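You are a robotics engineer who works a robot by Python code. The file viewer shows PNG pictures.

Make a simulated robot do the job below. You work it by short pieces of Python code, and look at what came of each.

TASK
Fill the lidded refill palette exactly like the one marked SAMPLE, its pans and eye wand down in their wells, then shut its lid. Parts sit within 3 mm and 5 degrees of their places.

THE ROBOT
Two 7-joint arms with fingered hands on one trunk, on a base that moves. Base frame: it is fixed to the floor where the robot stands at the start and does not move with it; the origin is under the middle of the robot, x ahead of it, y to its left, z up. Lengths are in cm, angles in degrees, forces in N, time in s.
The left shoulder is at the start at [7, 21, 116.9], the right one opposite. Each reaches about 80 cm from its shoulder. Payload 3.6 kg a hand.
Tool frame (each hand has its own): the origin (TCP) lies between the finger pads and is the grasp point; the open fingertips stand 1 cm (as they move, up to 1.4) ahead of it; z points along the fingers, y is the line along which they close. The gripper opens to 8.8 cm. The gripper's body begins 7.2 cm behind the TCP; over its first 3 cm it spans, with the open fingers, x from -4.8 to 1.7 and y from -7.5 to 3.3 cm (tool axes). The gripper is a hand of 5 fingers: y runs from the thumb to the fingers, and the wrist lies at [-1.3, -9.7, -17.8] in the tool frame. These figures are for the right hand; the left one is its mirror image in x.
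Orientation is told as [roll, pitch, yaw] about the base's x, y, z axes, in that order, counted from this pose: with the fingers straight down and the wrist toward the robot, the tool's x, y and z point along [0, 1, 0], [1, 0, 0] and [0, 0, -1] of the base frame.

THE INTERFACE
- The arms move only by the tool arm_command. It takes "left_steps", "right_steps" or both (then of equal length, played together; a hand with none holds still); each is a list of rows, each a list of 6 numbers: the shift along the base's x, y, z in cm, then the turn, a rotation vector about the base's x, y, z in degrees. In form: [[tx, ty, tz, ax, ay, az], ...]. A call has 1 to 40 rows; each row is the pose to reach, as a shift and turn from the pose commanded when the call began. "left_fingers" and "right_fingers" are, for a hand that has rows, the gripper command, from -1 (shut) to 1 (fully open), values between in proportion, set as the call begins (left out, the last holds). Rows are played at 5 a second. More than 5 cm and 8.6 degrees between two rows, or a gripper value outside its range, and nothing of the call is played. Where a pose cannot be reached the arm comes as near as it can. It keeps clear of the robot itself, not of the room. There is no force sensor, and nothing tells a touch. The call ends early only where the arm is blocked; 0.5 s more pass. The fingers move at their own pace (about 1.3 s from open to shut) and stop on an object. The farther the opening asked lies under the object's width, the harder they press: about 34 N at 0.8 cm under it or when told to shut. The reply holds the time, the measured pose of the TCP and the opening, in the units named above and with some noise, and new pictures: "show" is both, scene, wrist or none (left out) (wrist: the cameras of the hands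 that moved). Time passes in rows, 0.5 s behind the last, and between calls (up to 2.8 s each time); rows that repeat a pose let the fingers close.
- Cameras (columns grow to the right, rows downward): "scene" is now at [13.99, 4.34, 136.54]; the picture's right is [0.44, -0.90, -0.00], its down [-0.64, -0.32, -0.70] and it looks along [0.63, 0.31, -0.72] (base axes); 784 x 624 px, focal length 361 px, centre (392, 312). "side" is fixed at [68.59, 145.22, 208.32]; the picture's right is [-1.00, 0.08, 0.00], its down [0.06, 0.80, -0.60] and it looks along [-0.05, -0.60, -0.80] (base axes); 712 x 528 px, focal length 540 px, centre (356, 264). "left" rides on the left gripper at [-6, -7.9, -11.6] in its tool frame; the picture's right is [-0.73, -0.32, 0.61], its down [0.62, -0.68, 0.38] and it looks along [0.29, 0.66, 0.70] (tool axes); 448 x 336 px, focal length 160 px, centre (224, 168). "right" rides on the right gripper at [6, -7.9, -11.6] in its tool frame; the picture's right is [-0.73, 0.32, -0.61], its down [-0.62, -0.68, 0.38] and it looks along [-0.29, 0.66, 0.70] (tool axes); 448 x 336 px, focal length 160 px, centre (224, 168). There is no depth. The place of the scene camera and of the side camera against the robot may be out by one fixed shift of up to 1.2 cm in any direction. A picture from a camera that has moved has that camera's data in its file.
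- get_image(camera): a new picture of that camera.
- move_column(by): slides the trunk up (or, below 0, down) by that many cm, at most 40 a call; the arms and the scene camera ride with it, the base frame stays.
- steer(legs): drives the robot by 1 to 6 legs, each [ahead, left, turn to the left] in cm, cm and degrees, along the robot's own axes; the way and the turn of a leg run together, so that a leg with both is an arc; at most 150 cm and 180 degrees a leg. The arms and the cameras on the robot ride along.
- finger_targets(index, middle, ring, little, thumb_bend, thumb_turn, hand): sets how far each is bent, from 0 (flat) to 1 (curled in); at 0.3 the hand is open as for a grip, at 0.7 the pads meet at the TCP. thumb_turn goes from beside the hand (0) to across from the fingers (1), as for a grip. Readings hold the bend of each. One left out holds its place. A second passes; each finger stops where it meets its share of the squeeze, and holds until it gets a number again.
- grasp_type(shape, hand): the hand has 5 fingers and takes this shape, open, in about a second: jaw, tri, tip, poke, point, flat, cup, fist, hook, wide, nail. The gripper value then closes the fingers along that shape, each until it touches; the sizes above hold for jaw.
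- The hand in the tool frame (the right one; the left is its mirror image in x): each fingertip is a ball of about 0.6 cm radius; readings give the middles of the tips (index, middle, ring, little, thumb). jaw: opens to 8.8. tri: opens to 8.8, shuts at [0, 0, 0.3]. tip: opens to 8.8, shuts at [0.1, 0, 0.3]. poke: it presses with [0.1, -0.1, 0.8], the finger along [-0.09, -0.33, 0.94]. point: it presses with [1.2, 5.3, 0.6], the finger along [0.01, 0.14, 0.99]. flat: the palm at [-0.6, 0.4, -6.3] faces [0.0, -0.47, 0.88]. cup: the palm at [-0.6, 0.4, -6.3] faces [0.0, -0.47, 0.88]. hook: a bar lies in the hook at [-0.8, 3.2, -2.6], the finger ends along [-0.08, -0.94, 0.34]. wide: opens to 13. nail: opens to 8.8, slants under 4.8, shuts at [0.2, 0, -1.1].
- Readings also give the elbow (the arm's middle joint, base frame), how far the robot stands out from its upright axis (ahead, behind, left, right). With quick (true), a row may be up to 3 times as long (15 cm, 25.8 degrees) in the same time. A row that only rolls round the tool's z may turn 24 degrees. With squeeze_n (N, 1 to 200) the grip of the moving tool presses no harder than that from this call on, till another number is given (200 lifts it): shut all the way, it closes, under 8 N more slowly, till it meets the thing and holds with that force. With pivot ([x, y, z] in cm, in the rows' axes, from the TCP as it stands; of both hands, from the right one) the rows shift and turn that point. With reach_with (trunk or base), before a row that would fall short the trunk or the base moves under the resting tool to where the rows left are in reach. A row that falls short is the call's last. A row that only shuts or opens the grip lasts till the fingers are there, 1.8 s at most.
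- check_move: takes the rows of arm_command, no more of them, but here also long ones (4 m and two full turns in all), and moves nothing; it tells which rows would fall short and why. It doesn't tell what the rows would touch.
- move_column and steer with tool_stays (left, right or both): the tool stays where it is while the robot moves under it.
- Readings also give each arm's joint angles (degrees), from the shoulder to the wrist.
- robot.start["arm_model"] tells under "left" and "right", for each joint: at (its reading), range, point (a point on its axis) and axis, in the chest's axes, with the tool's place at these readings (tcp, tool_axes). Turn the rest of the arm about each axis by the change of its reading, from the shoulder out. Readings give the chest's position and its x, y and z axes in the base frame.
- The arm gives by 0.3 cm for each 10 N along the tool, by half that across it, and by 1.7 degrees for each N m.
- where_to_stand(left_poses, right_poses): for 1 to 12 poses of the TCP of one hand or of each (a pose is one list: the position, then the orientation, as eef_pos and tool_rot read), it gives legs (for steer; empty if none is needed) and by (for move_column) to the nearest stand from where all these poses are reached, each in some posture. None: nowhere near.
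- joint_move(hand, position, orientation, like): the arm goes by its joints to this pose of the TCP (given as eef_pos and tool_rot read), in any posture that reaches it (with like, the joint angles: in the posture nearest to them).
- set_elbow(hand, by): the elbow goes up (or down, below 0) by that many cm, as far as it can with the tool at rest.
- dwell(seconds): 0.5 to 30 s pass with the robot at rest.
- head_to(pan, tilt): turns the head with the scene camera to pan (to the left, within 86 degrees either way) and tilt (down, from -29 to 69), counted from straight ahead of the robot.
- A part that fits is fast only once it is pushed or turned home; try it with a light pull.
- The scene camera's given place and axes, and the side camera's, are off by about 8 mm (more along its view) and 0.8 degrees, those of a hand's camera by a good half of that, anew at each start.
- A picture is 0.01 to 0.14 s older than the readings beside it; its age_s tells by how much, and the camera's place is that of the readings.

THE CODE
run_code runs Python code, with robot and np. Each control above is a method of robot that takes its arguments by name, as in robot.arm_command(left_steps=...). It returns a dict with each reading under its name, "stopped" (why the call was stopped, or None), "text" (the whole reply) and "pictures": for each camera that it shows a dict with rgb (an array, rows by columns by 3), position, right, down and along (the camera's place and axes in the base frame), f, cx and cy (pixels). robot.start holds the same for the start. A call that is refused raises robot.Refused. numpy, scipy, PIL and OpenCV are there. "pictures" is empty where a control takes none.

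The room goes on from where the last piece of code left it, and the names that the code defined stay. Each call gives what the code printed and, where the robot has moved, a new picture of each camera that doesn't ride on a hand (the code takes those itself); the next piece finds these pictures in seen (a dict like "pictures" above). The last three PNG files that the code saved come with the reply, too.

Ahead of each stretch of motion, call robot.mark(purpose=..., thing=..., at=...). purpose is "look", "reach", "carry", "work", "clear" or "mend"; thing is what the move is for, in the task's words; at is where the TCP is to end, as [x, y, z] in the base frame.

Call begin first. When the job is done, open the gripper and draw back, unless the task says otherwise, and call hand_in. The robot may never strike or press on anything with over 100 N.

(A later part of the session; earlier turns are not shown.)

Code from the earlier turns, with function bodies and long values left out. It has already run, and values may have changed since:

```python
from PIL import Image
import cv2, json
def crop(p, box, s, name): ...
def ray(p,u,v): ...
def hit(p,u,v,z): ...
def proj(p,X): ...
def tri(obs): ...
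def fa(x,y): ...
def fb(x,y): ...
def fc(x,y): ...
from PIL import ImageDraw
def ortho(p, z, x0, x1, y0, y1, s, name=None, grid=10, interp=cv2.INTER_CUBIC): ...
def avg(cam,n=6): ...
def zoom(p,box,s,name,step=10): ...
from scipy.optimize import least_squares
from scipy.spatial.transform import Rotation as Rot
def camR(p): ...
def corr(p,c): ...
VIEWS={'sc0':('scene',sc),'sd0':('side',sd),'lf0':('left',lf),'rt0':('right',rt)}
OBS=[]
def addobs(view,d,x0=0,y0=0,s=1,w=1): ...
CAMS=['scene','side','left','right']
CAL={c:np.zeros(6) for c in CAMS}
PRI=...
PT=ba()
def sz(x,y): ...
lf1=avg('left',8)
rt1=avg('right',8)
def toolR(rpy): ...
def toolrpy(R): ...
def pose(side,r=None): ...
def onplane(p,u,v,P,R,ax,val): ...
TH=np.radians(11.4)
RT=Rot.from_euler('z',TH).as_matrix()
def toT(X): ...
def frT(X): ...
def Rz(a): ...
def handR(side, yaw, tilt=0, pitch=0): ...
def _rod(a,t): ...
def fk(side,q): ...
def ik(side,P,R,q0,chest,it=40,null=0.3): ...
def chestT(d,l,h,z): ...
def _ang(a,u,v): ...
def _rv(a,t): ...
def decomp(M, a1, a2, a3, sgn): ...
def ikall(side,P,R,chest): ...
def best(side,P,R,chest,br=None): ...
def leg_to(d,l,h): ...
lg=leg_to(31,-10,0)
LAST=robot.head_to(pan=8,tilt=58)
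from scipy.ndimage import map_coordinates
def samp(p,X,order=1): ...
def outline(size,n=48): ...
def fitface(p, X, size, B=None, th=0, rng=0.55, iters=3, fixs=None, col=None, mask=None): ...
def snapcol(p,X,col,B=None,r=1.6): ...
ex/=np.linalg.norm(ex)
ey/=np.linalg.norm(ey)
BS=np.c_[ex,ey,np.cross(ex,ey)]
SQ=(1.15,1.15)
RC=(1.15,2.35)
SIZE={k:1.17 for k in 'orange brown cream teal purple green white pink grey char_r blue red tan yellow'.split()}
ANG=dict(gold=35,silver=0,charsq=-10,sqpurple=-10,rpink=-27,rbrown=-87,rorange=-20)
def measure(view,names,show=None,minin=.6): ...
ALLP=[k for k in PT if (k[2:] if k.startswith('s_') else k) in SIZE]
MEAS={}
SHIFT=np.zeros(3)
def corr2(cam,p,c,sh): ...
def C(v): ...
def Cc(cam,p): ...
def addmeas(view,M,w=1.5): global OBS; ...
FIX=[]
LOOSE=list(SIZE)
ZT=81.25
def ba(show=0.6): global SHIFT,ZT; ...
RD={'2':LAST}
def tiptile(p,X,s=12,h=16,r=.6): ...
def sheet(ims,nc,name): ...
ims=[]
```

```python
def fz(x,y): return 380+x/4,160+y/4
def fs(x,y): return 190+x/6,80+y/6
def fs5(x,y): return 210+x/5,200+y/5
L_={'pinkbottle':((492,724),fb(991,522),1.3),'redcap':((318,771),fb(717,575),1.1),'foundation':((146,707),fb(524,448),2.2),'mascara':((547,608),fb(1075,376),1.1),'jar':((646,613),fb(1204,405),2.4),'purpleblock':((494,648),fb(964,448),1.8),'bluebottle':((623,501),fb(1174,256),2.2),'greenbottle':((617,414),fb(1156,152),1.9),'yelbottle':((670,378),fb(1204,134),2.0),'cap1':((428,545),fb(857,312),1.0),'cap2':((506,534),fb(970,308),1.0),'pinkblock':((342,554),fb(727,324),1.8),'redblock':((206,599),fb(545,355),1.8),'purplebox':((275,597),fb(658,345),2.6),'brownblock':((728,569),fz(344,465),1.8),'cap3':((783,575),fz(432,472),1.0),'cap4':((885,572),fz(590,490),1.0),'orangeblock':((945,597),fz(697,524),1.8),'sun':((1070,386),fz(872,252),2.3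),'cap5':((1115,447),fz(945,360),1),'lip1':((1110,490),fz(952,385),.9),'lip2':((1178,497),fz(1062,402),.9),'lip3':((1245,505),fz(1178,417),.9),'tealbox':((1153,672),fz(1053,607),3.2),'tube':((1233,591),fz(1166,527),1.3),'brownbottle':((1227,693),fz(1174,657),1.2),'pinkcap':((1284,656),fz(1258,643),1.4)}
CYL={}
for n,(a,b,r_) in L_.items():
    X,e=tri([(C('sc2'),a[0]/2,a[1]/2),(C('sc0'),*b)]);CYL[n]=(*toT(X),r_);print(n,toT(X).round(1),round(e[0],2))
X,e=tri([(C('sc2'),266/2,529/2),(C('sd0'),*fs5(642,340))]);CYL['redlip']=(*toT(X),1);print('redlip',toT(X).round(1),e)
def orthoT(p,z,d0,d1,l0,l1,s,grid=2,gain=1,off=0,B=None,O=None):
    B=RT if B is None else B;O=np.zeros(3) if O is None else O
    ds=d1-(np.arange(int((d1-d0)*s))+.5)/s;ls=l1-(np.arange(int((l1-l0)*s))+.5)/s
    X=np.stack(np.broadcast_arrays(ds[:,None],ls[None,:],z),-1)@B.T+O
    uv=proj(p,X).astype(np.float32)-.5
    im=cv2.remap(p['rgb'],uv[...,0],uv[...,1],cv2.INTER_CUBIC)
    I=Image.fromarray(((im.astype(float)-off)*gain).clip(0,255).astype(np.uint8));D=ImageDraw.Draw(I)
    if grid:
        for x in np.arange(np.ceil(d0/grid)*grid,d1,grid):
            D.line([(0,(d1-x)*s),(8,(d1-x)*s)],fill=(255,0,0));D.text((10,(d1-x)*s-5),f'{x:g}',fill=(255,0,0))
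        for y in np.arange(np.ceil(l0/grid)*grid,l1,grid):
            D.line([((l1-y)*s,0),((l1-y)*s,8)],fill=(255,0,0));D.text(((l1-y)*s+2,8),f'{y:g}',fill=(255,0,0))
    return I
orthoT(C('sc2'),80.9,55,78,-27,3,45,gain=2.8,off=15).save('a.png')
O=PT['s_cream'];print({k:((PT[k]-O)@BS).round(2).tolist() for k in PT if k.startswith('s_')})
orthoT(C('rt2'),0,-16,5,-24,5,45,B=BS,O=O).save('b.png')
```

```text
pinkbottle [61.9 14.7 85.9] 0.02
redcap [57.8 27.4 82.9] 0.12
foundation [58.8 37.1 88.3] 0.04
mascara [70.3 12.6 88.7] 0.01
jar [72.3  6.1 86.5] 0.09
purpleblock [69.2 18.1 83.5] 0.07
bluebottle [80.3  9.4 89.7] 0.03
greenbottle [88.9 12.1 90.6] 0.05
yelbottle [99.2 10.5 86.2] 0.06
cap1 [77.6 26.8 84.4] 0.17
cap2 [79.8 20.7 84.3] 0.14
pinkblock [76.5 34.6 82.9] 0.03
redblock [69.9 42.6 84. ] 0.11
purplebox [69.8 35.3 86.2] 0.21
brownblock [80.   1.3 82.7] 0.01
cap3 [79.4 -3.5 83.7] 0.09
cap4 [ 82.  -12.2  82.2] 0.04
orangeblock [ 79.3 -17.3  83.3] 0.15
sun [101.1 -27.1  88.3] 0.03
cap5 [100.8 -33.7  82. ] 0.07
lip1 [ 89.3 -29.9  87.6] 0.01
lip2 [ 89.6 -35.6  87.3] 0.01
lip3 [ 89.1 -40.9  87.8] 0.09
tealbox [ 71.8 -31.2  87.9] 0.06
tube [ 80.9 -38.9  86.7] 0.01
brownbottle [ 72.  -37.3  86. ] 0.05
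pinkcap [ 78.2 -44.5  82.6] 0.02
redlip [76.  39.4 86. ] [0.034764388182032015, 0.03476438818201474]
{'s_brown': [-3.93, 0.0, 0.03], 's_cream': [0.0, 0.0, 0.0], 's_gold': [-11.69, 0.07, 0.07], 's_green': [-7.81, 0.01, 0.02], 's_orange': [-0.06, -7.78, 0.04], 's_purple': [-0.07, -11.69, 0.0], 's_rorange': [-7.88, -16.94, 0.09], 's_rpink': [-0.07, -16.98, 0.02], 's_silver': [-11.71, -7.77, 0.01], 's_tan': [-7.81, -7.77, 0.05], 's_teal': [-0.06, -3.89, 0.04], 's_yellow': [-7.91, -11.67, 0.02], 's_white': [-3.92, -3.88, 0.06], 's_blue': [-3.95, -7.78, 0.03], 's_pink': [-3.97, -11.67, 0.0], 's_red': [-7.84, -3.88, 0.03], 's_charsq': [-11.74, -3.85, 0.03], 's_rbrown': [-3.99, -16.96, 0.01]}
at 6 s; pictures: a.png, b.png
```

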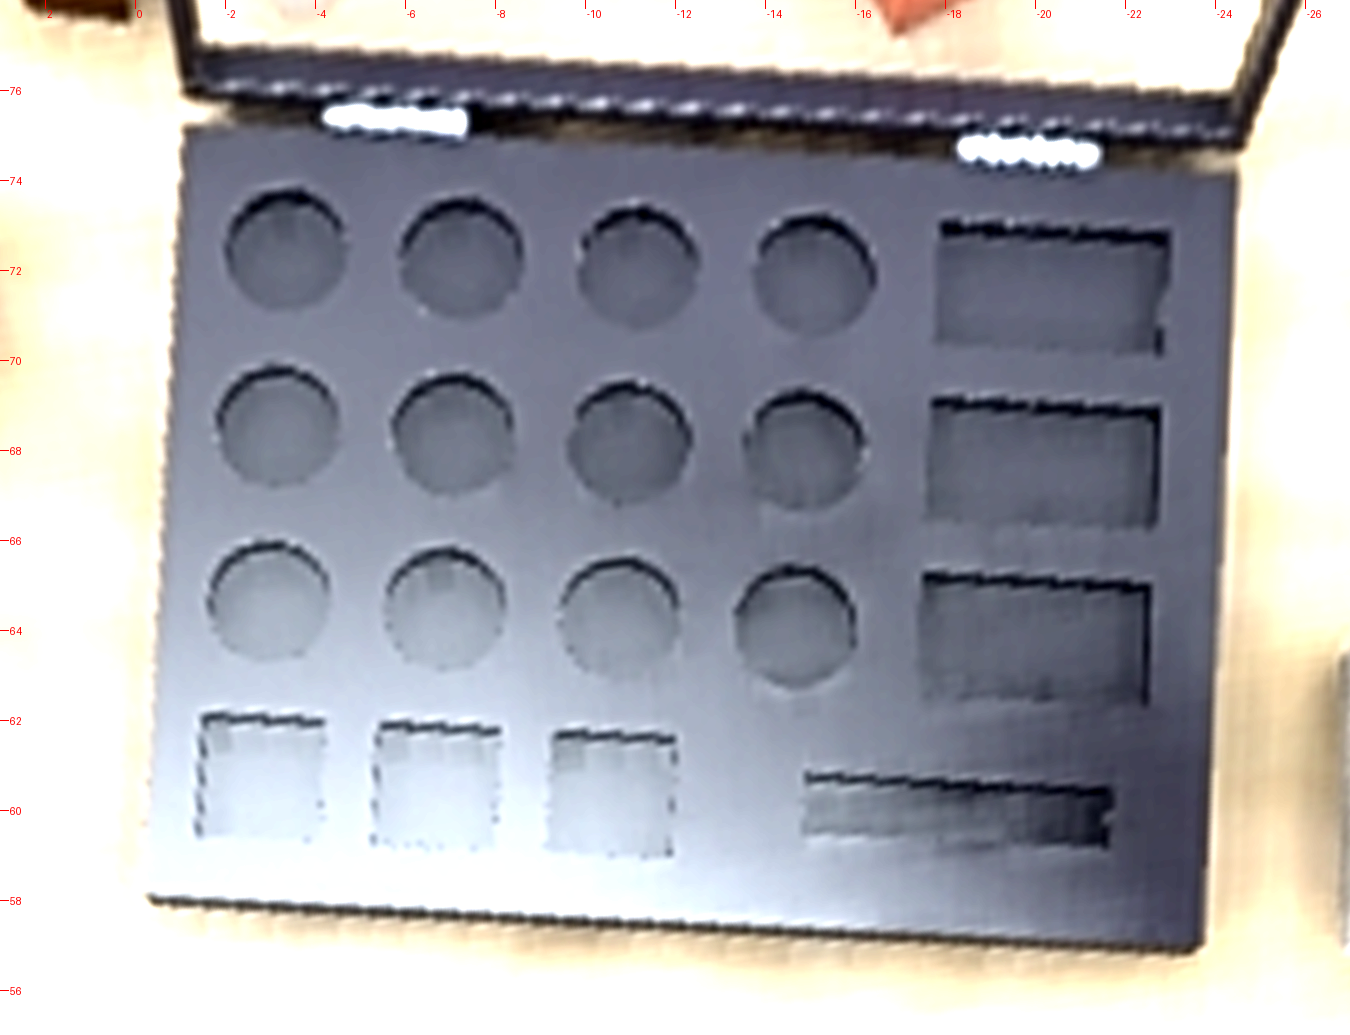

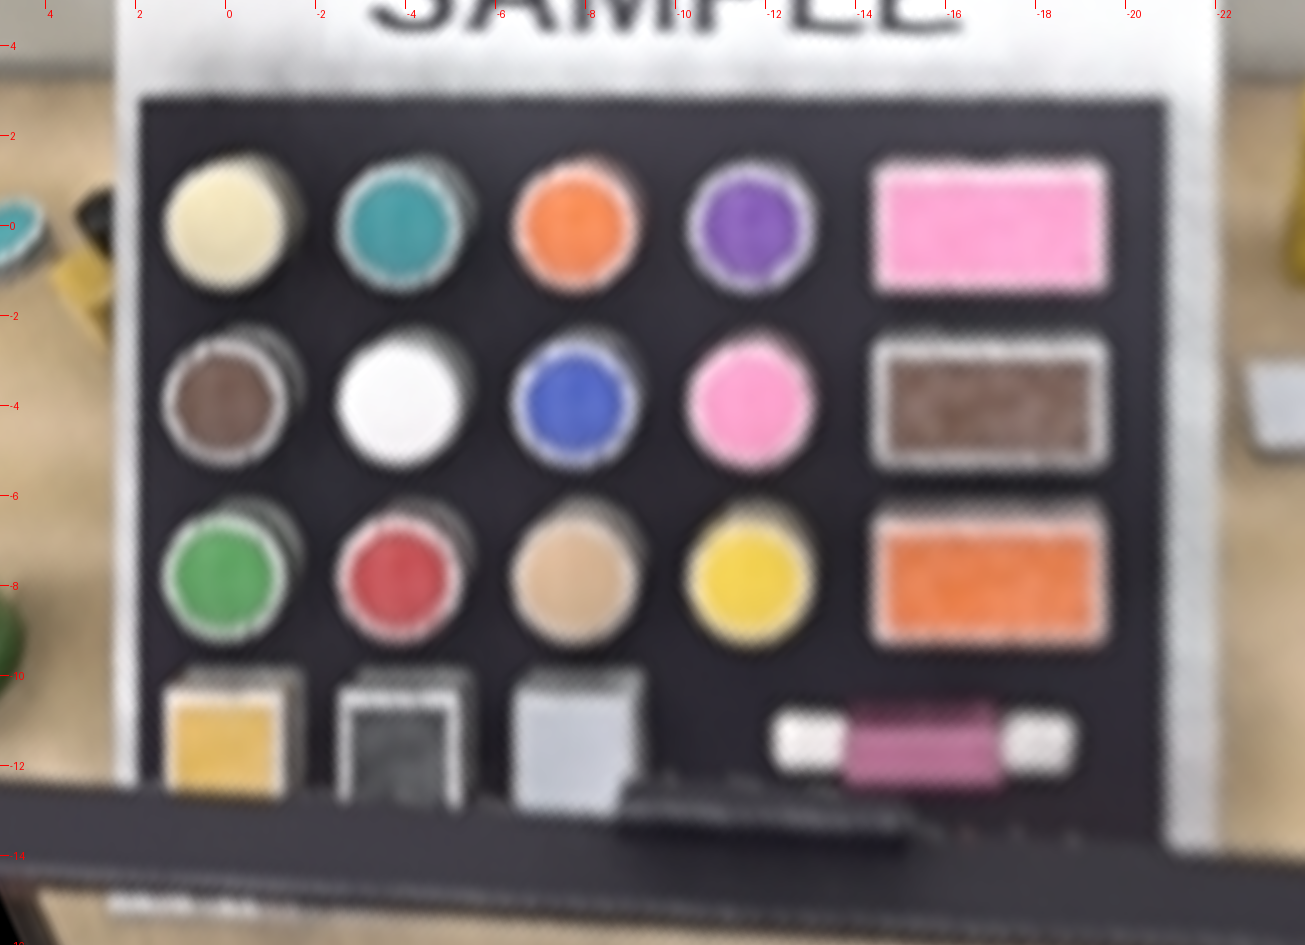

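```python
ZTAB=ZT-1.15
PAL=dict(O=frT([72.45,-3.38,80.9]),th=-2.7)
def palB(): return RT@Rz(PAL['th'])
WELL={}
for r_,row in enumerate([['cream','teal','orange','purple'],['brown','white','blue','pink'],['green','red','tan','yellow'],['gold','charsq','silver']]):
    for c_,n in enumerate(row): WELL[n]=np.array([-3.9*r_,-3.9*c_,0])
for r_,n in enumerate(['rpink','rbrown','rorange']): WELL[n]=np.array([-3.9*r_,-16.96,0])
WELL['wand']=np.array([-11.7,-15.5,0])
def wellX(n): return PAL['O']+palB()@WELL[n]
def box(c,h,R): return (np.array(c,float),np.array(h,float),R)
def slab(p0,p1,l0,l1,t0,t1):
    # board in the table frame from (d,z) p0 to p1, thickness from t0 to t1 along its front normal
    p0=np.array([p0[0],0,p0[1]]);p1=np.array([p1[0],0,p1[1]]);e=p1-p0;L=np.linalg.norm(e);e/=L;n=np.array([-e[2],0,e[0]])
    return box(frT((p0+p1)/2+n*(t0+t1)/2+[0,(l0+l1)/2,0]),[L/2,abs(l1-l0)/2,abs(t1-t0)/2],RT@np.c_[e,[0,1,0],n])
def tbox(d0,d1,l0,l1,z1,a=0,z0=None):
    z0=ZTAB if z0 is None else z0
    return box(frT([(d0+d1)/2,(l0+l1)/2,(z0+z1)/2]),[(d1-d0)/2,abs(l1-l0)/2,(z1-z0)/2],RT@Rz(a))
LID=dict(a=105,h=np.array([2.95,0,0.1]))
def lidbox(a=None):
    a=np.radians(LID['a'] if a is None else a);e=np.array([-np.cos(a),0,np.sin(a)]);n=np.array([np.sin(a),0,np.cos(a)])
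    return box(PAL['O']+palB()@(LID['h']+e*8.75+n*.5+[0,-9.4,0]),[8.6,11.7,.5],palB()@np.c_[e,[0,1,0],-n])
BOX={'lid':lidbox(),'palette':box(PAL['O']+palB()@[-5.83,-9.4,-.4],[8.58,11.7,.4],palB()),
 'sample':slab((84.2,80.6),(99.6,98.8),-21.1,5,-.5,0),'samplepal':slab((85,81.5),(96.4,94.7),-19.8,3.7,0,1.5),'samplebase':tbox(83.6,99.6,-21.1,5,80.7),
 'march':slab((82.6,80.6),(99.3,106.6),24.3,66,-.5,0),'marchbase':tbox(82,100.5,24,66,80.5),
 'rack':tbox(87.5,91,-56,-26,82.2),'tray':tbox(57.3,64.5,-57.5,-26.5,82.3),'greentray':tbox(56,74,69,95,84),'dividers':tbox(76,91,72,95,83.3),'wall':tbox(110.3,120,-100,120,200),'sun':tbox(100,102.4,-29.3,-24.9,88.4)}
CYL.pop('sun');CYL.update(lip4=(89.2,-46.4,87.8,.9),lip5=(89.2,-52,87.8,.9),cap6=(80,-49,84.3,1),greyjar=(70,-46,84,2.6))
def drawboxes(p,s,names=None,bx=None):
    bx=bx or (0,0,*p['rgb'].shape[1::-1]);im=zoom(p,bx,s,None,0);D=ImageDraw.Draw(im)
    for n,(c,h,R) in BOX.items():
        if n=='wall' or (names and n not in names): continue
        V=np.array([[i,j,k] for i in(-1,1) for j in(-1,1) for k in(-1,1)]);X=c+(V*h)@R.T
        if ((X-p['position'])@p['along']).min()<1: continue
        U=(proj(p,X)-bx[:2])*s
        for i in range(8):
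            for j in range(i):
                if np.abs(V[i]-V[j]).sum()==2: D.line([tuple(U[i]),tuple(U[j])],fill=(0,255,0))
    return im
drawboxes(C('sc2'),2,bx=(0,50,784,500)).save('a.png');drawboxes(C('rt2'),4,bx=(0,0,290,336)).save('b.png');drawboxes(C('sd0'),3.5,bx=(190,70,490,480)).save('c.png')
```

```text
at 6 s; pictures: a.png, b.png, c.png
```

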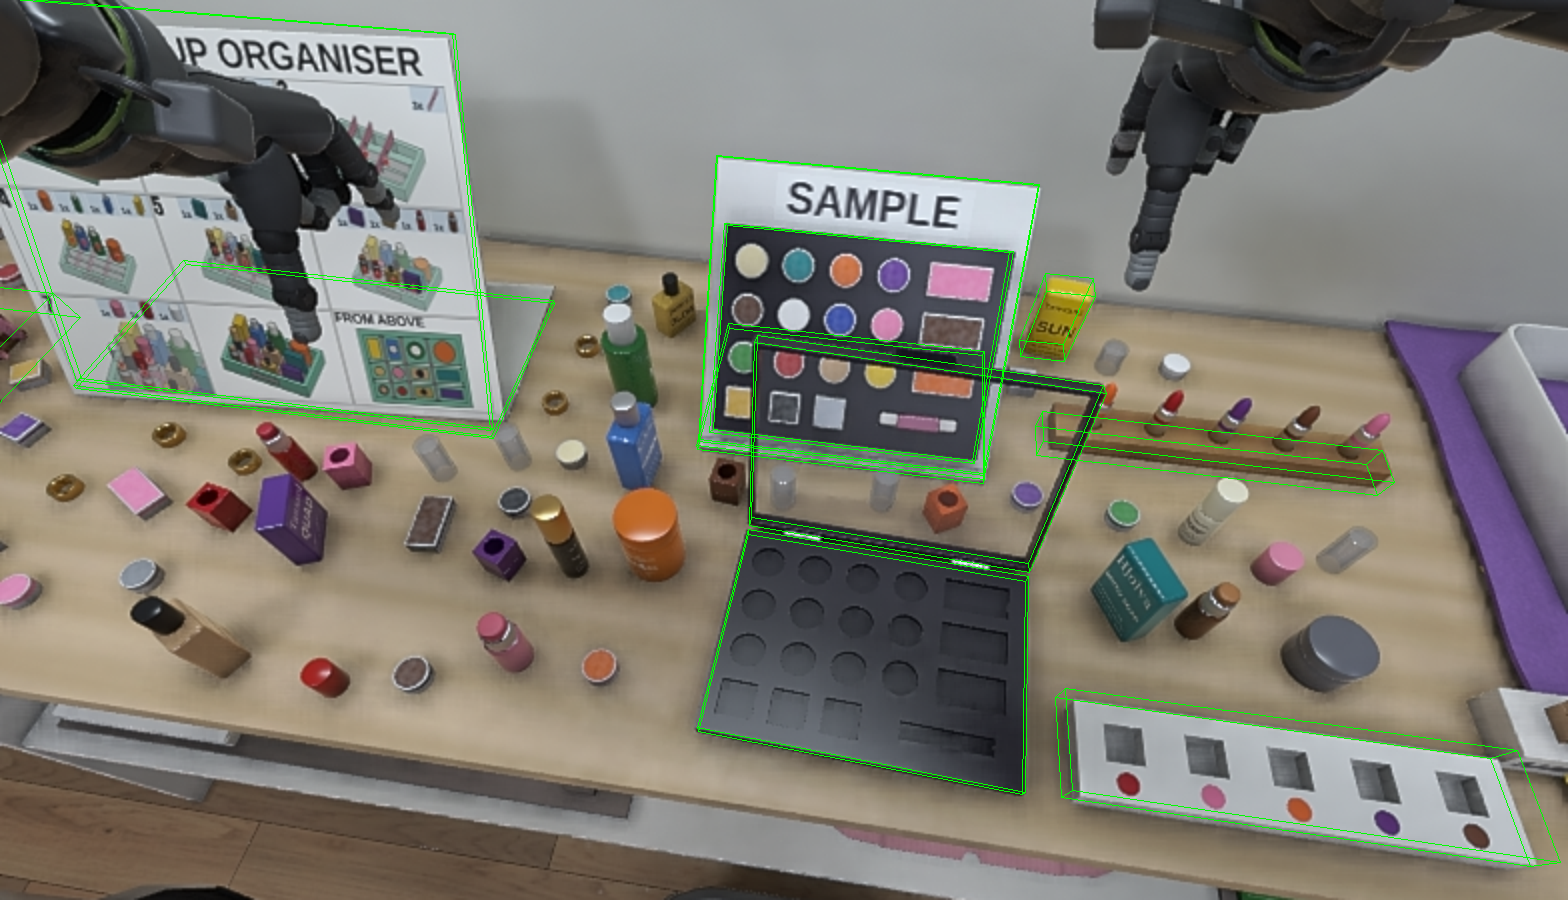

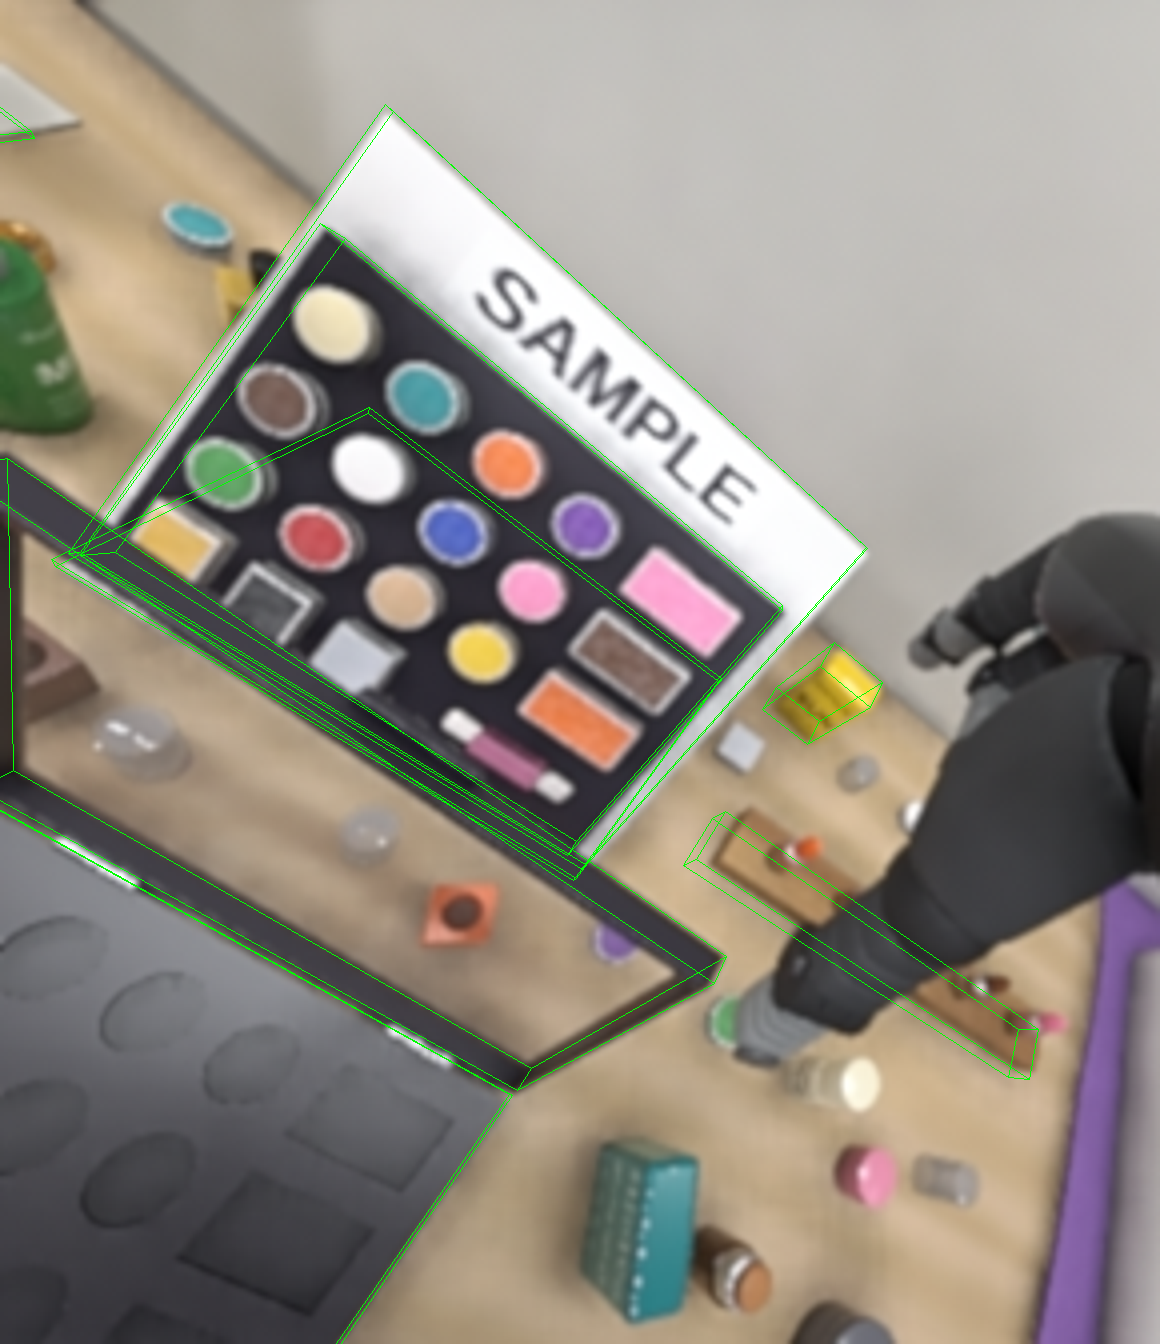

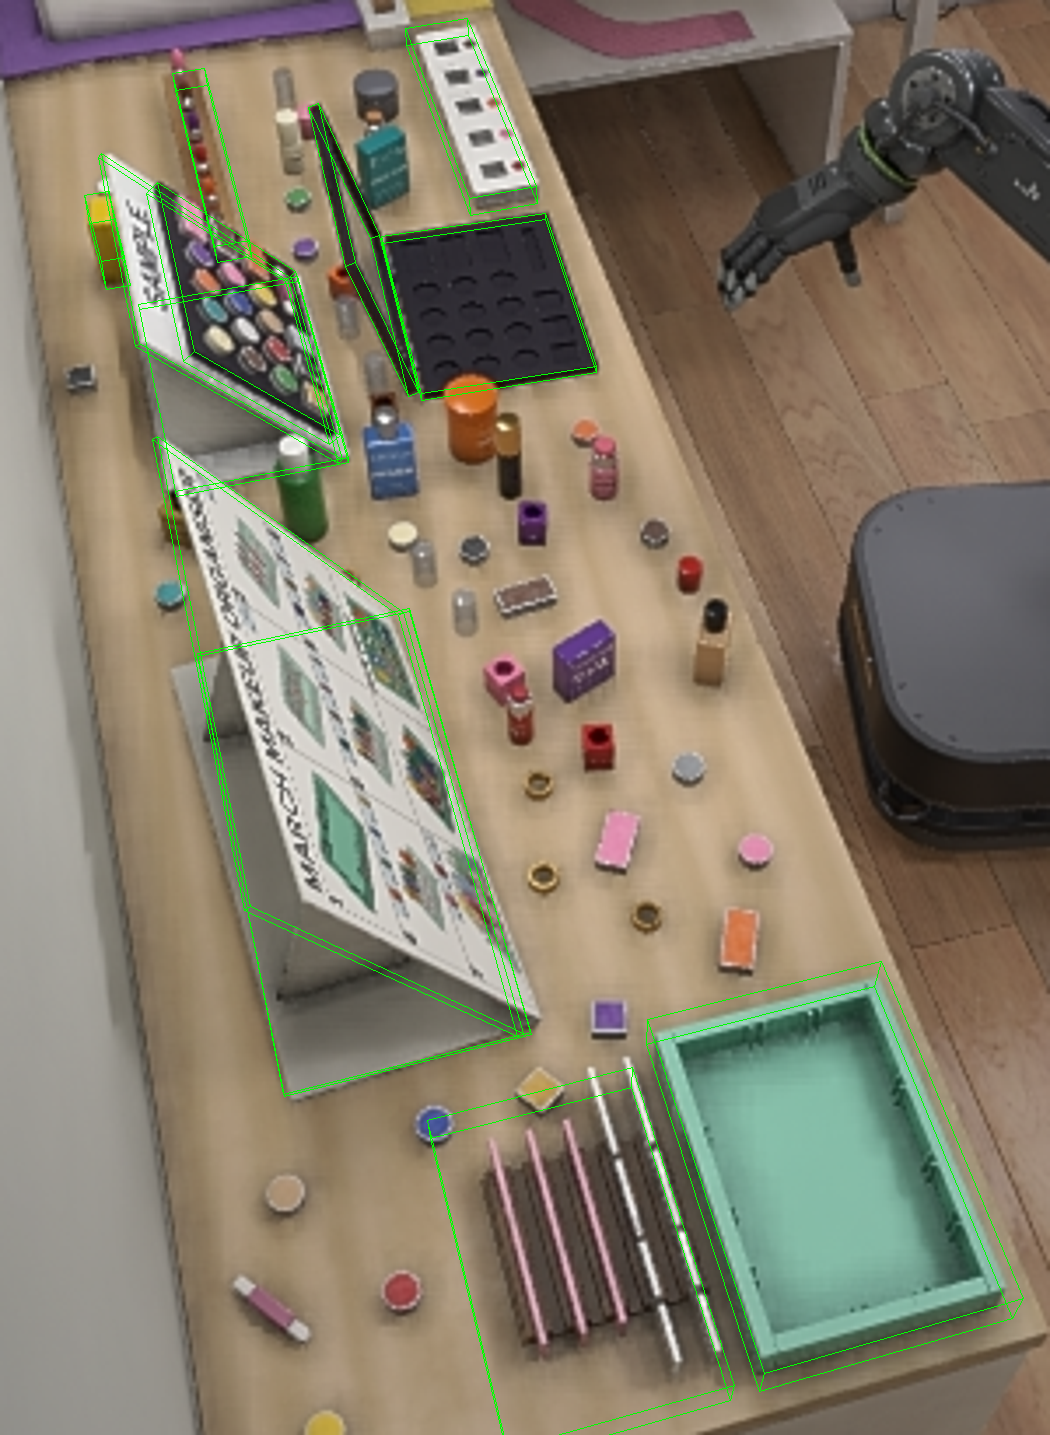

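```python
def rotbox(b,a,piv):
    c,h,R=b;piv=frT([*piv,0]);return (piv+Rz(a)@(c-piv),h,Rz(a)@R)
BOX['march']=rotbox(slab((84.3,80.6),(99.3,106.6),23.6,65.7,-.5,0),4,(84.3,23.6));BOX['marchbase']=rotbox(tbox(84,103,23.6,65.7,80.5),4,(84.3,23.6))
BOX['rack']=tbox(87.7,91.2,-55.7,-26.5,82,-1.5);BOX['dividers']=tbox(81,89.5,75.5,91,83.3);BOX['dividers2']=tbox(75.5,79.5,71.5,93,83.3)
BOX['samplerib']=tbox(90,99.6,-18,2,92)
def caps(a,b,r0,r1=None,n=None):
    a=np.array(a,float);b=np.array(b,float);r1=r0 if r1 is None else r1;n=n or max(2,int(np.linalg.norm(b-a)/(.7*min(r0,r1)))+1)
    t=np.linspace(0,1,n)[:,None];return np.c_[a+(b-a)*t,r0+(r1-r0)*t]
def handS(side,w):
    yi=w/2+.55;yt=-(w/2+.62);zi=.5-.012*(yi-2)**2*2;zt=.42-.03*(yt+1.5)**2;k=(yi-1.9)/3
    parts={'index':np.vstack([caps((0,yi,zi),(.3,2.55+1.4*k,-3),.55,.72),caps((.3,2.55+1.4*k,-3),(.7,2.7,-6.6),.72,.85)]),
     'thumb':np.vstack([caps((0,yt,zt),(0,yt*.45-1.05,-4.3),.68,.95),caps((0,yt*.45-1.05,-4.3),(0,-2.2,-7.5),1.1,1.7)]),
     'curled':np.vstack([caps((-.9,2.7,-6.6),(-.9,2.8,-2.2),.75),caps((-.9,2.8,-2.0),(-.9,.4,-2.0),.72),caps((-.9,.4,-2.0),(-.9,-.3,-3.9),.65),caps((-2.4,2.5,-6.8),(-2.4,2.2,-2.5),.75),caps((-2.4,2.2,-2.5),(-2.2,0,-2.6),.72),caps((-2.2,0,-2.6),(-2.1,-.6,-4.6),.65),caps((-3.95,2,-7),(-3.9,1.6,-3.5),.8),caps((-3.9,1.6,-3.5),(-3.3,-.3,-3.6),.72)]),
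     'palm':np.vstack([caps((x,1.9,-7.3),(x*.6-.5,-3.6,-10.8),1.45,1.9) for x in(.45,-1.4,-3.3)]),
     'flange':caps((-1.26,-5.2,-11.9),(-1.26,-7,-14.2),3.6),'wrist':np.array([[-1.26,-9.69,-17.78,5.2]]),
     'cam':np.vstack([caps((6.3,-8.6,-12.6),(6.5,-9,-13.2),1.9),caps((6.3,-8.6,-13),(1,-6.5,-13),1.2)])}
    names=sum([[k]*len(v) for k,v in parts.items()],[]);S=np.vstack(list(parts.values()))
    if side=='left': S[:,0]*=-1
    return S,names
def sdf_all(X,skip=()):
    out={}
    for n,(c,h,R) in BOX.items():
        if n in skip: continue
        q=np.abs((X-c)@R)-h;out[n]=np.linalg.norm(np.maximum(q,0),axis=-1)+np.minimum(q.max(-1),0)
    XT=X@RT
    for n,(d,l,z,r) in CYL.items():
        if n in skip: continue
        a=np.hypot(XT[...,0]-d,XT[...,1]-l)-r;b=XT[...,2]-z;out[n]=np.hypot(np.maximum(a,0),np.maximum(b,0))+np.minimum(np.maximum(a,b),0)
    return out
def clear(side,P,R,w=3.8,skip=('palette',),top=1,extra=None):
    S,nm=handS(side,w)
    if extra is not None: S=np.vstack([S,extra]);nm=nm+['held']*len(extra)
    D=sdf_all(S[:,:3]@R.T+P,skip);res=[]
    for n,d in D.items():
        d=d-S[:,3];i=d.argmin();res.append((round(float(d[i]),2),n,nm[i]))
    res.sort();return res[0] if top==1 else res[:top]
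def chest(r=None):
    r=r or LAST;return np.array(r['chest position'],float),np.array(r['chest axes'],float).T
def table(side,X,yaws,tilts=(0,10,20),w=3.8,ch=None,skip=('palette',)):
    for t in tilts:
        row=[]
        for y in yaws:
            R=handR(side,y,t);P=X-R@[0,0,.45];c=clear(side,P,R,w,skip);m=best(side,P,R,ch or chest(),-1)[1]
            row.append(f'{y}:{c[0]:.1f}{c[1][:6]}/{c[2][:2]}[{m:.0f}]')
        print('  t',t,' '.join(row))
Y=range(-90,31,15)
for n in('orange','brown','cream','rbrown'):
    print(n,'pick');table('left',PT[n]-[0,0,.3],Y,(0,15));print(n,'place');table('left',wellX(n)+[0,0,.6],Y,(0,15),3.2)
```

```text
orange pick
  t 0 -90:2.2pinkbo/th[16] -75:2.3pinkbo/th[12] -60:2.6pinkbo/th[8] -45:2.6pinkbo/cu[4] -30:2.0pinkbo/cu[1] -15:1.6pinkbo/cu[-1] 0:1.1pinkbo/cu[-1] 15:0.6pinkbo/cu[-1] 30:0.6pinkbo/cu[1]
  t 15 -90:2.4pinkbo/th[9] -75:2.5pinkbo/th[5] -60:3.0pinkbo/th[1] -45:3.2pinkbo/cu[-1] -30:2.9pinkbo/cu[-1] -15:2.7pinkbo/cu[-1] 0:2.2pinkbo/cu[0] 15:1.7pinkbo/cu[3] 30:1.6pinkbo/cu[-1]
orange place
  t 0 -90:-0.6lid/cu[41] -75:-0.9lid/cu[35] -60:-0.8lid/cu[31] -45:-0.5lid/cu[27] -30:0.0lid/cu[24] -15:0.1lid/cu[16] 0:0.2lid/cu[12] 15:0.4lid/in[11] 30:0.7lid/in[10]
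  t 15 -90:0.7lid/cu[31] -75:0.4lid/cu[27] -60:0.4lid/cu[25] -45:0.5lid/cu[20] -30:0.4lid/cu[14] -15:0.2lid/cu[11] 0:0.2lid/cu[10] 15:0.3lid/in[8] 30:0.3lid/in[5]
brown pick
  t 0 -90:1.8redcap/th[25] -75:1.7redcap/th[21] -60:1.9redcap/th[17] -45:2.3redcap/th[12] -30:2.8redcap/cu[8] -15:2.2redcap/cu[4] 0:1.9redcap/cu[1] 15:1.6redcap/cu[-1] 30:1.3redcap/cu[-1]
  t 15 -90:1.6redcap/th[18] -75:1.7redcap/th[14] -60:1.9redcap/th[9] -45:2.2pinkbo/in[5] -30:2.0pinkbo/in[1] -15:2.1pinkbo/in[-1] 0:2.6pinkbo/pa[-1] 15:2.9redcap/cu[-1] 30:2.6redcap/cu[-1]
brown place
  t 0 -90:3.1lid/cu[29] -75:2.9lid/cu[23] -60:3.0lid/cu[19] -45:3.3lid/cu[15] -30:3.5jar/cu[13] -15:2.9jar/cu[12] 0:2.6jar/cu[7] 15:2.8jar/cu[6] 30:3.4jar/cu[5]
  t 15 -90:4.5lid/cu[19] -75:4.2lid/cu[15] -60:4.1lid/cu[13] -45:4.3lid/cu[12] -30:4.2lid/cu[9] -15:4.0lid/cu[6] 0:3.7jar/cu[5] 15:3.7jar/cu[5] 30:4.0jar/cu[6]
cream pick
  t 0 -90:0.8bluebo/in[28] -75:0.7cap2/th[37] -60:0.9cap2/th[46] -45:1.3cap2/th[45] -30:1.4cap2/cu[40] -15:0.7cap2/cu[35] 0:0.2cap2/cu[32] 15:0.0cap2/cu[23] 30:-0.2cap2/cu[15]
  t 15 -90:0.6cap2/th[41] -75:0.4bluebo/in[46] -60:-0.1bluebo/in[40] -45:-0.2bluebo/pa[35] -30:-0.1bluebo/pa[32] -15:0.2bluebo/pa[28] 0:0.1bluebo/pa[19] 15:-0.1bluebo/pa[13] 30:-0.2bluebo/th[9]
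cream place
  t 0 -90:-0.6lid/cu[37] -75:-0.9lid/cu[32] -60:-0.8lid/cu[27] -45:-0.5lid/cu[23] -30:0.0lid/cu[20] -15:0.1lid/cu[18] 0:0.2lid/cu[12] 15:0.4lid/in[8] 30:0.7lid/in[7]
  t 15 -90:0.7lid/cu[27] -75:0.4lid/cu[23] -60:0.4lid/cu[20] -45:0.5lid/cu[19] -30:0.4lid/cu[14] -15:0.2lid/cu[9] 0:0.2lid/cu[7] 15:0.3lid/in[7] 30:0.3lid/in[6]
rbrown pick
  t 0 -90:0.9cap1/cu[26] -75:0.5cap1/cu[35] -60:-0.0cap1/cu[43] -45:0.1cap1/cu[37] -30:0.7cap1/cu[32] -15:1.1cap1/cu[27] 0:1.1cap1/cu[23] 15:1.2cap1/in[20] 30:1.3cap1/in[18]
  t 15 -90:2.2cap1/cu[37] -75:1.8cap1/cu[39] -60:1.4cap1/cu[33] -45:1.3cap1/cu[27] -30:1.3cap1/cu[23] -15:1.3cap1/cu[20] 0:1.2cap1/cu[19] 15:1.2cap1/cu[13] 30:1.0cap1/in[5]
rbrown place
  t 0 -90:3.1lid/cu[40] -75:2.9lid/cu[36] -60:3.0lid/cu[33] -45:3.3lid/cu[27] -30:3.8lid/cu[20] -15:3.8lid/cu[14] 0:4.0lid/cu[8] 15:4.2lid/in[4] 30:4.5lid/in[0]
  t 15 -90:4.1tray/in[33] -75:4.2lid/cu[30] -60:4.1lid/cu[23] -45:4.3lid/cu[16] -30:4.1tealbo/in[9] -15:4.0lid/cu[4] 0:4.0lid/cu[1] 15:4.1lid/in[-1] 30:4.0tealbo/ca[-1]
at 6 s; pictures: none, as the robot has not moved
```

```python
from scipy.spatial.transform import Slerp
from scipy.interpolate import CubicSpline,PchipInterpolator
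C2T={'left':[],'right':[]}
def note_c2t(side,p,r):
    P,R=pose(side,r);C2T[side].append((R.T@(np.array(p['position'])-P),R.T@camR(p)))
for s,a,b,c in(('left','lf0',lf1,'lf2'),('right','rt0',rt1,'rt2')):
    note_c2t(s,VIEWS[a][1],robot.start);note_c2t(s,VIEWS[c][1],LAST)
def c2t(side): return np.mean([a for a,b in C2T[side]],0),Rot.from_matrix([b for a,b in C2T[side]]).mean().as_matrix()
def toolof(side,p):
    t,Rc=c2t(side);R=camR(p)@Rc.T;return np.array(p['position'])-R@t,R
def now(side): return toolof(side,robot.get_image(camera=side)['pictures'][side])
def plan(P0,R0_,wps,vmax=4.0,wmax=7.0,nmin=2,slow_end=True):
    Ps=np.array([P0]+[w[0] for w in wps],float);Rs=Rot.from_matrix([R0_]+[w[1] for w in wps])
    dl=np.linalg.norm(np.diff(Ps,axis=0),axis=1);da=np.degrees((Rs[1:]*Rs[:-1].inv()).magnitude())
    s=np.r_[0,np.cumsum(np.maximum(np.maximum(dl/vmax,da/wmax),1e-3))]
    u=np.linspace(0,s[-1],400);X=np.stack([np.interp(u,s,Ps[:,i]) for i in range(3)],1)
    Q=Slerp(s,Rs)(u).as_quat();Q*=np.sign(np.r_[1,np.cumprod(np.sign((Q[1:]*Q[:-1]).sum(1)))])[:,None]
    if len(wps)>1:
        from scipy.ndimage import gaussian_filter1d as gf
        sg=min(0.35,np.diff(s).min()*.45)/(u[1]-u[0]);k=min(399,int(4*sg)+1)
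        ext=lambda A:np.vstack([2*A[0]-A[k:0:-1],A,2*A[-1]-A[-2:-k-2:-1]])
        X=gf(ext(X),sg,axis=0)[k:-k];Q=gf(ext(Q),sg,axis=0)[k:-k]
    T=s[-1];ramp=min(2.0,max(T,.5));n=max(nmin,int(np.ceil(T+ramp)));t=np.linspace(0,n,801);v=np.minimum(1,np.minimum(t,n-t)/min(ramp,n/2));c=np.cumsum(v);c=(c-c[0])/(c[-1]-c[0])
    uu=np.interp(np.arange(1,n+1),t,c)*T
    Xo=np.stack([np.interp(uu,u,X[:,i]) for i in range(3)],1);Ro=Rot.from_quat(np.stack([np.interp(uu,u,Q[:,i]) for i in range(4)],1))
    rows=np.c_[Xo-P0,np.degrees((Ro*Rot.from_matrix(R0_).inv()).as_rotvec())]
    return rows,X[::8],Rot.from_quat(Q[::8]).as_matrix()
def pathclear(side,X,Rs,w,skip=('palette',),held=False):
    ex=np.array([[0,0,.5,1.3]]) if held else None
    cs=[clear(side,x,r,w,skip,extra=ex) for x,r in zip(X,Rs)];i=int(np.argmin([c[0] for c in cs]));return cs[i],f'{i}/{len(cs)}'
def gval(w): return float(np.clip(w/4.4-1,-1,1))
def status(side):
    P,R=now(side);print(side,'T',toT(P).round(2),'rpy',(toolrpy(RT.T@R)).round(1),'w',LAST[side+'_width'],'q',LAST[side+'_joint angles'],'elbow',toT(LAST[side+'_elbow']).round(0),'tips',LAST[side+'_fingertips'][0],LAST[side+'_fingertips'][4],'t',LAST['time_s'],'stopped',LAST['stopped'])
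def go(side,wps,w=None,vmax=4.0,wmax=7.0,nmin=2,dry=False,held=False,minclear=0.15,skip=('palette',),hold=0,wc=None,quiet=False,**kw):
    global LAST
    P0_,R0_=now(side);rows,X,Rs=plan(P0_,R0_,wps,vmax,wmax,nmin)
    if hold: rows=np.vstack([rows]+[rows[-1:]]*hold)
    pc=pathclear(side,X,Rs,wc or max(LAST[side+'_width'] if w is None else w,2.6),skip,held)
    ck=robot.check_move(**{side+'_steps':rows.round(3).tolist()})
    if not quiet or dry: print('rows',len(rows),'clear',pc,'|',ck['text'][:400])
    if dry: return ck
    assert pc[0][0]>=minclear,('too close',pc)
    assert 'short' not in ck['text'] or 'no row' in ck['text'].lower(),ck['text']
    a={side+'_steps':rows.round(3).tolist()}
    if w is not None: a[side+'_fingers']=gval(w)
    LAST=robot.arm_command(**a,**kw)
    p=robot.get_image(camera=side)['pictures'][side];note_c2t(side,p,LAST)
    if not quiet or LAST['stopped']: status(side)
    return LAST
NV=[3]
def shot(cam,n=6):
    NV[0]+=1;v=f'{cam[:2]}{NV[0]}';VIEWS[v]=(cam,avg(cam,n));RD[v]=LAST;return v
R=handR('left',-60);G=PT['brown']+[0,0,3.2]
go('left',[(G+[0,0,6],R),(G,R)],w=3.9,dry=True)['text']
print(robot.get_image(camera='left').keys())
```

```text
rows 13 clear ((2.44, 'redcap', 'thumb'), '49/50') | every row is in reach
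left fingertips at the last pose, as now bent (base frame): [[56.8, 29.1, 84.4], [54.0, 33.5, 88.6], [54.8, 34.6, 89.3], [55.4, 35.3, 89.8], [50.3, 36.5, 84.5]]
dict_keys(['stopped', 'text', 'taken', 'pictures'])
at 6 s; pictures: scene, side
```

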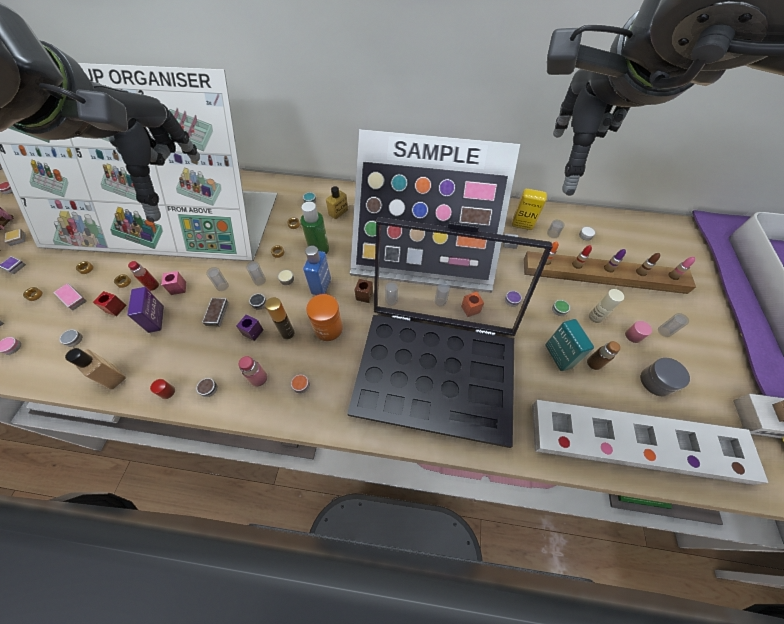

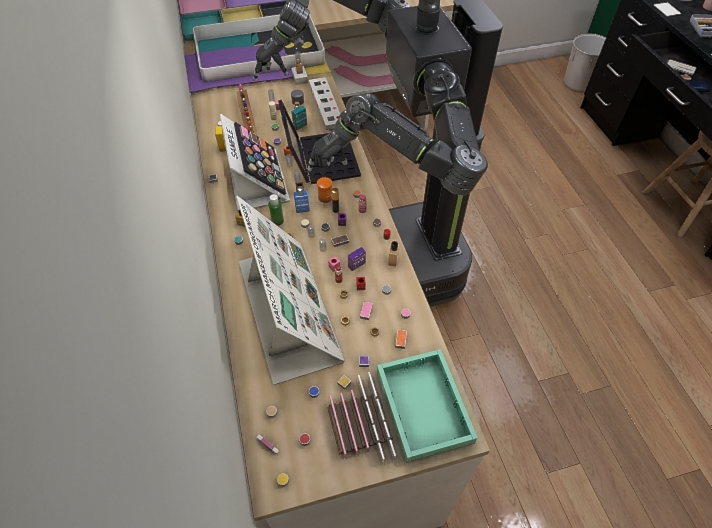

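```python
robot.mark(purpose='reach',thing='brown round pan',at=(PT['brown']).round(1).tolist())
go('left',[(G+[0,0,6],R),(G,R)],w=3.9)
v=shot('left');vs=shot('scene');print(v,vs)
M=measure(v,ALLP,'a.png',.5);print({n:((f['X']-PT[n]).round(2).tolist(),round(f['g'],2),round(f['inl'],2)) for n,f in M.items()})
P,R=now('left');ims=[]
for vv in(v,vs):
    for i in(0,4): ims.append(tiptile(C(vv),P+R@np.array(LAST['left_fingertips'][i])))
sheet(ims,4,'b.png')
```

```text
rows 13 clear ((2.44, 'redcap', 'thumb'), '49/50') | every row is in reach
left fingertips at the last pose, as now bent (base frame): [[56.8, 29.1, 84.4], [54.0, 33.5, 88.6], [54.8, 34.6, 89.3], [55.4, 35.3, 89.8], [50.3, 36.5, 84.5]]
left T [59.08 21.21 84.5 ] rpy [ -0.1   0.3 -60.2] w 3.71 q [52.6, 102.8, -91.2, 131.5, 103.0, -27.2, -52.0] elbow [ 34.  42. 119.] tips [0.02, 2.45, 0.29] [0.02, -2.61, 0.31] t 9.4 stopped None
le4 sc5
{'brown': ([-0.23, -0.01, 0.0], np.float64(-0.02), np.float64(0.85)), 'orange': ([-0.31, 0.08, 0.0], np.float64(-0.12), np.float64(1.0)), 'rbrown': ([-0.39, -0.08, 0.0], np.float64(-0.05), np.float64(0.95)), 's_brown': ([-0.16, -0.09, -0.21], np.float64(-0.09), np.float64(0.88)), 's_cream': ([-0.14, -0.1, -0.19], np.float64(0.11), np.float64(0.98)), 's_gold': ([-0.18, -0.07, -0.23], np.float64(-0.2), np.float64(0.82)), 's_green': ([-0.14, -0.09, -0.18], np.float64(-0.15), np.float64(0.83)), 's_orange': ([-0.17, -0.08, -0.22], np.float64(-0.23), np.float64(1.0)), 's_purple': ([-0.18, -0.08, -0.23], np.float64(-0.14), np.float64(0.79)), 's_rorange': ([-0.17, -0.25, -0.26], np.float64(-0.12), np.float64(0.81)), 's_silver': ([-0.17, -0.02, -0.2], np.float64(0.1), np.float64(0.62)), 's_tan': ([-0.16, -0.03, -0.2], np.float64(0.17), np.float64(0.94)), 's_teal': ([-0.16, -0.07, -0.2],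 np.float64(-0.19), np.float64(0.9)), 's_white': ([-0.15, -0.09, -0.2], np.float64(0.08), np.float64(0.9)), 's_blue': ([-0.15, -0.11, -0.2], np.float64(-0.16), np.float64(0.98)), 's_red': ([-0.15, -0.06, -0.19], np.float64(-0.17), np.float64(1.0)), 's_charsq': ([-0.14, -0.09, -0.18], np.float64(-0.17), np.float64(0.82)), 's_rbrown': ([-0.23, -0.1, -0.3], np.float64(-0.23), np.float64(0.53))}
at 9 s; pictures: scene, side, a.png, b.png
```

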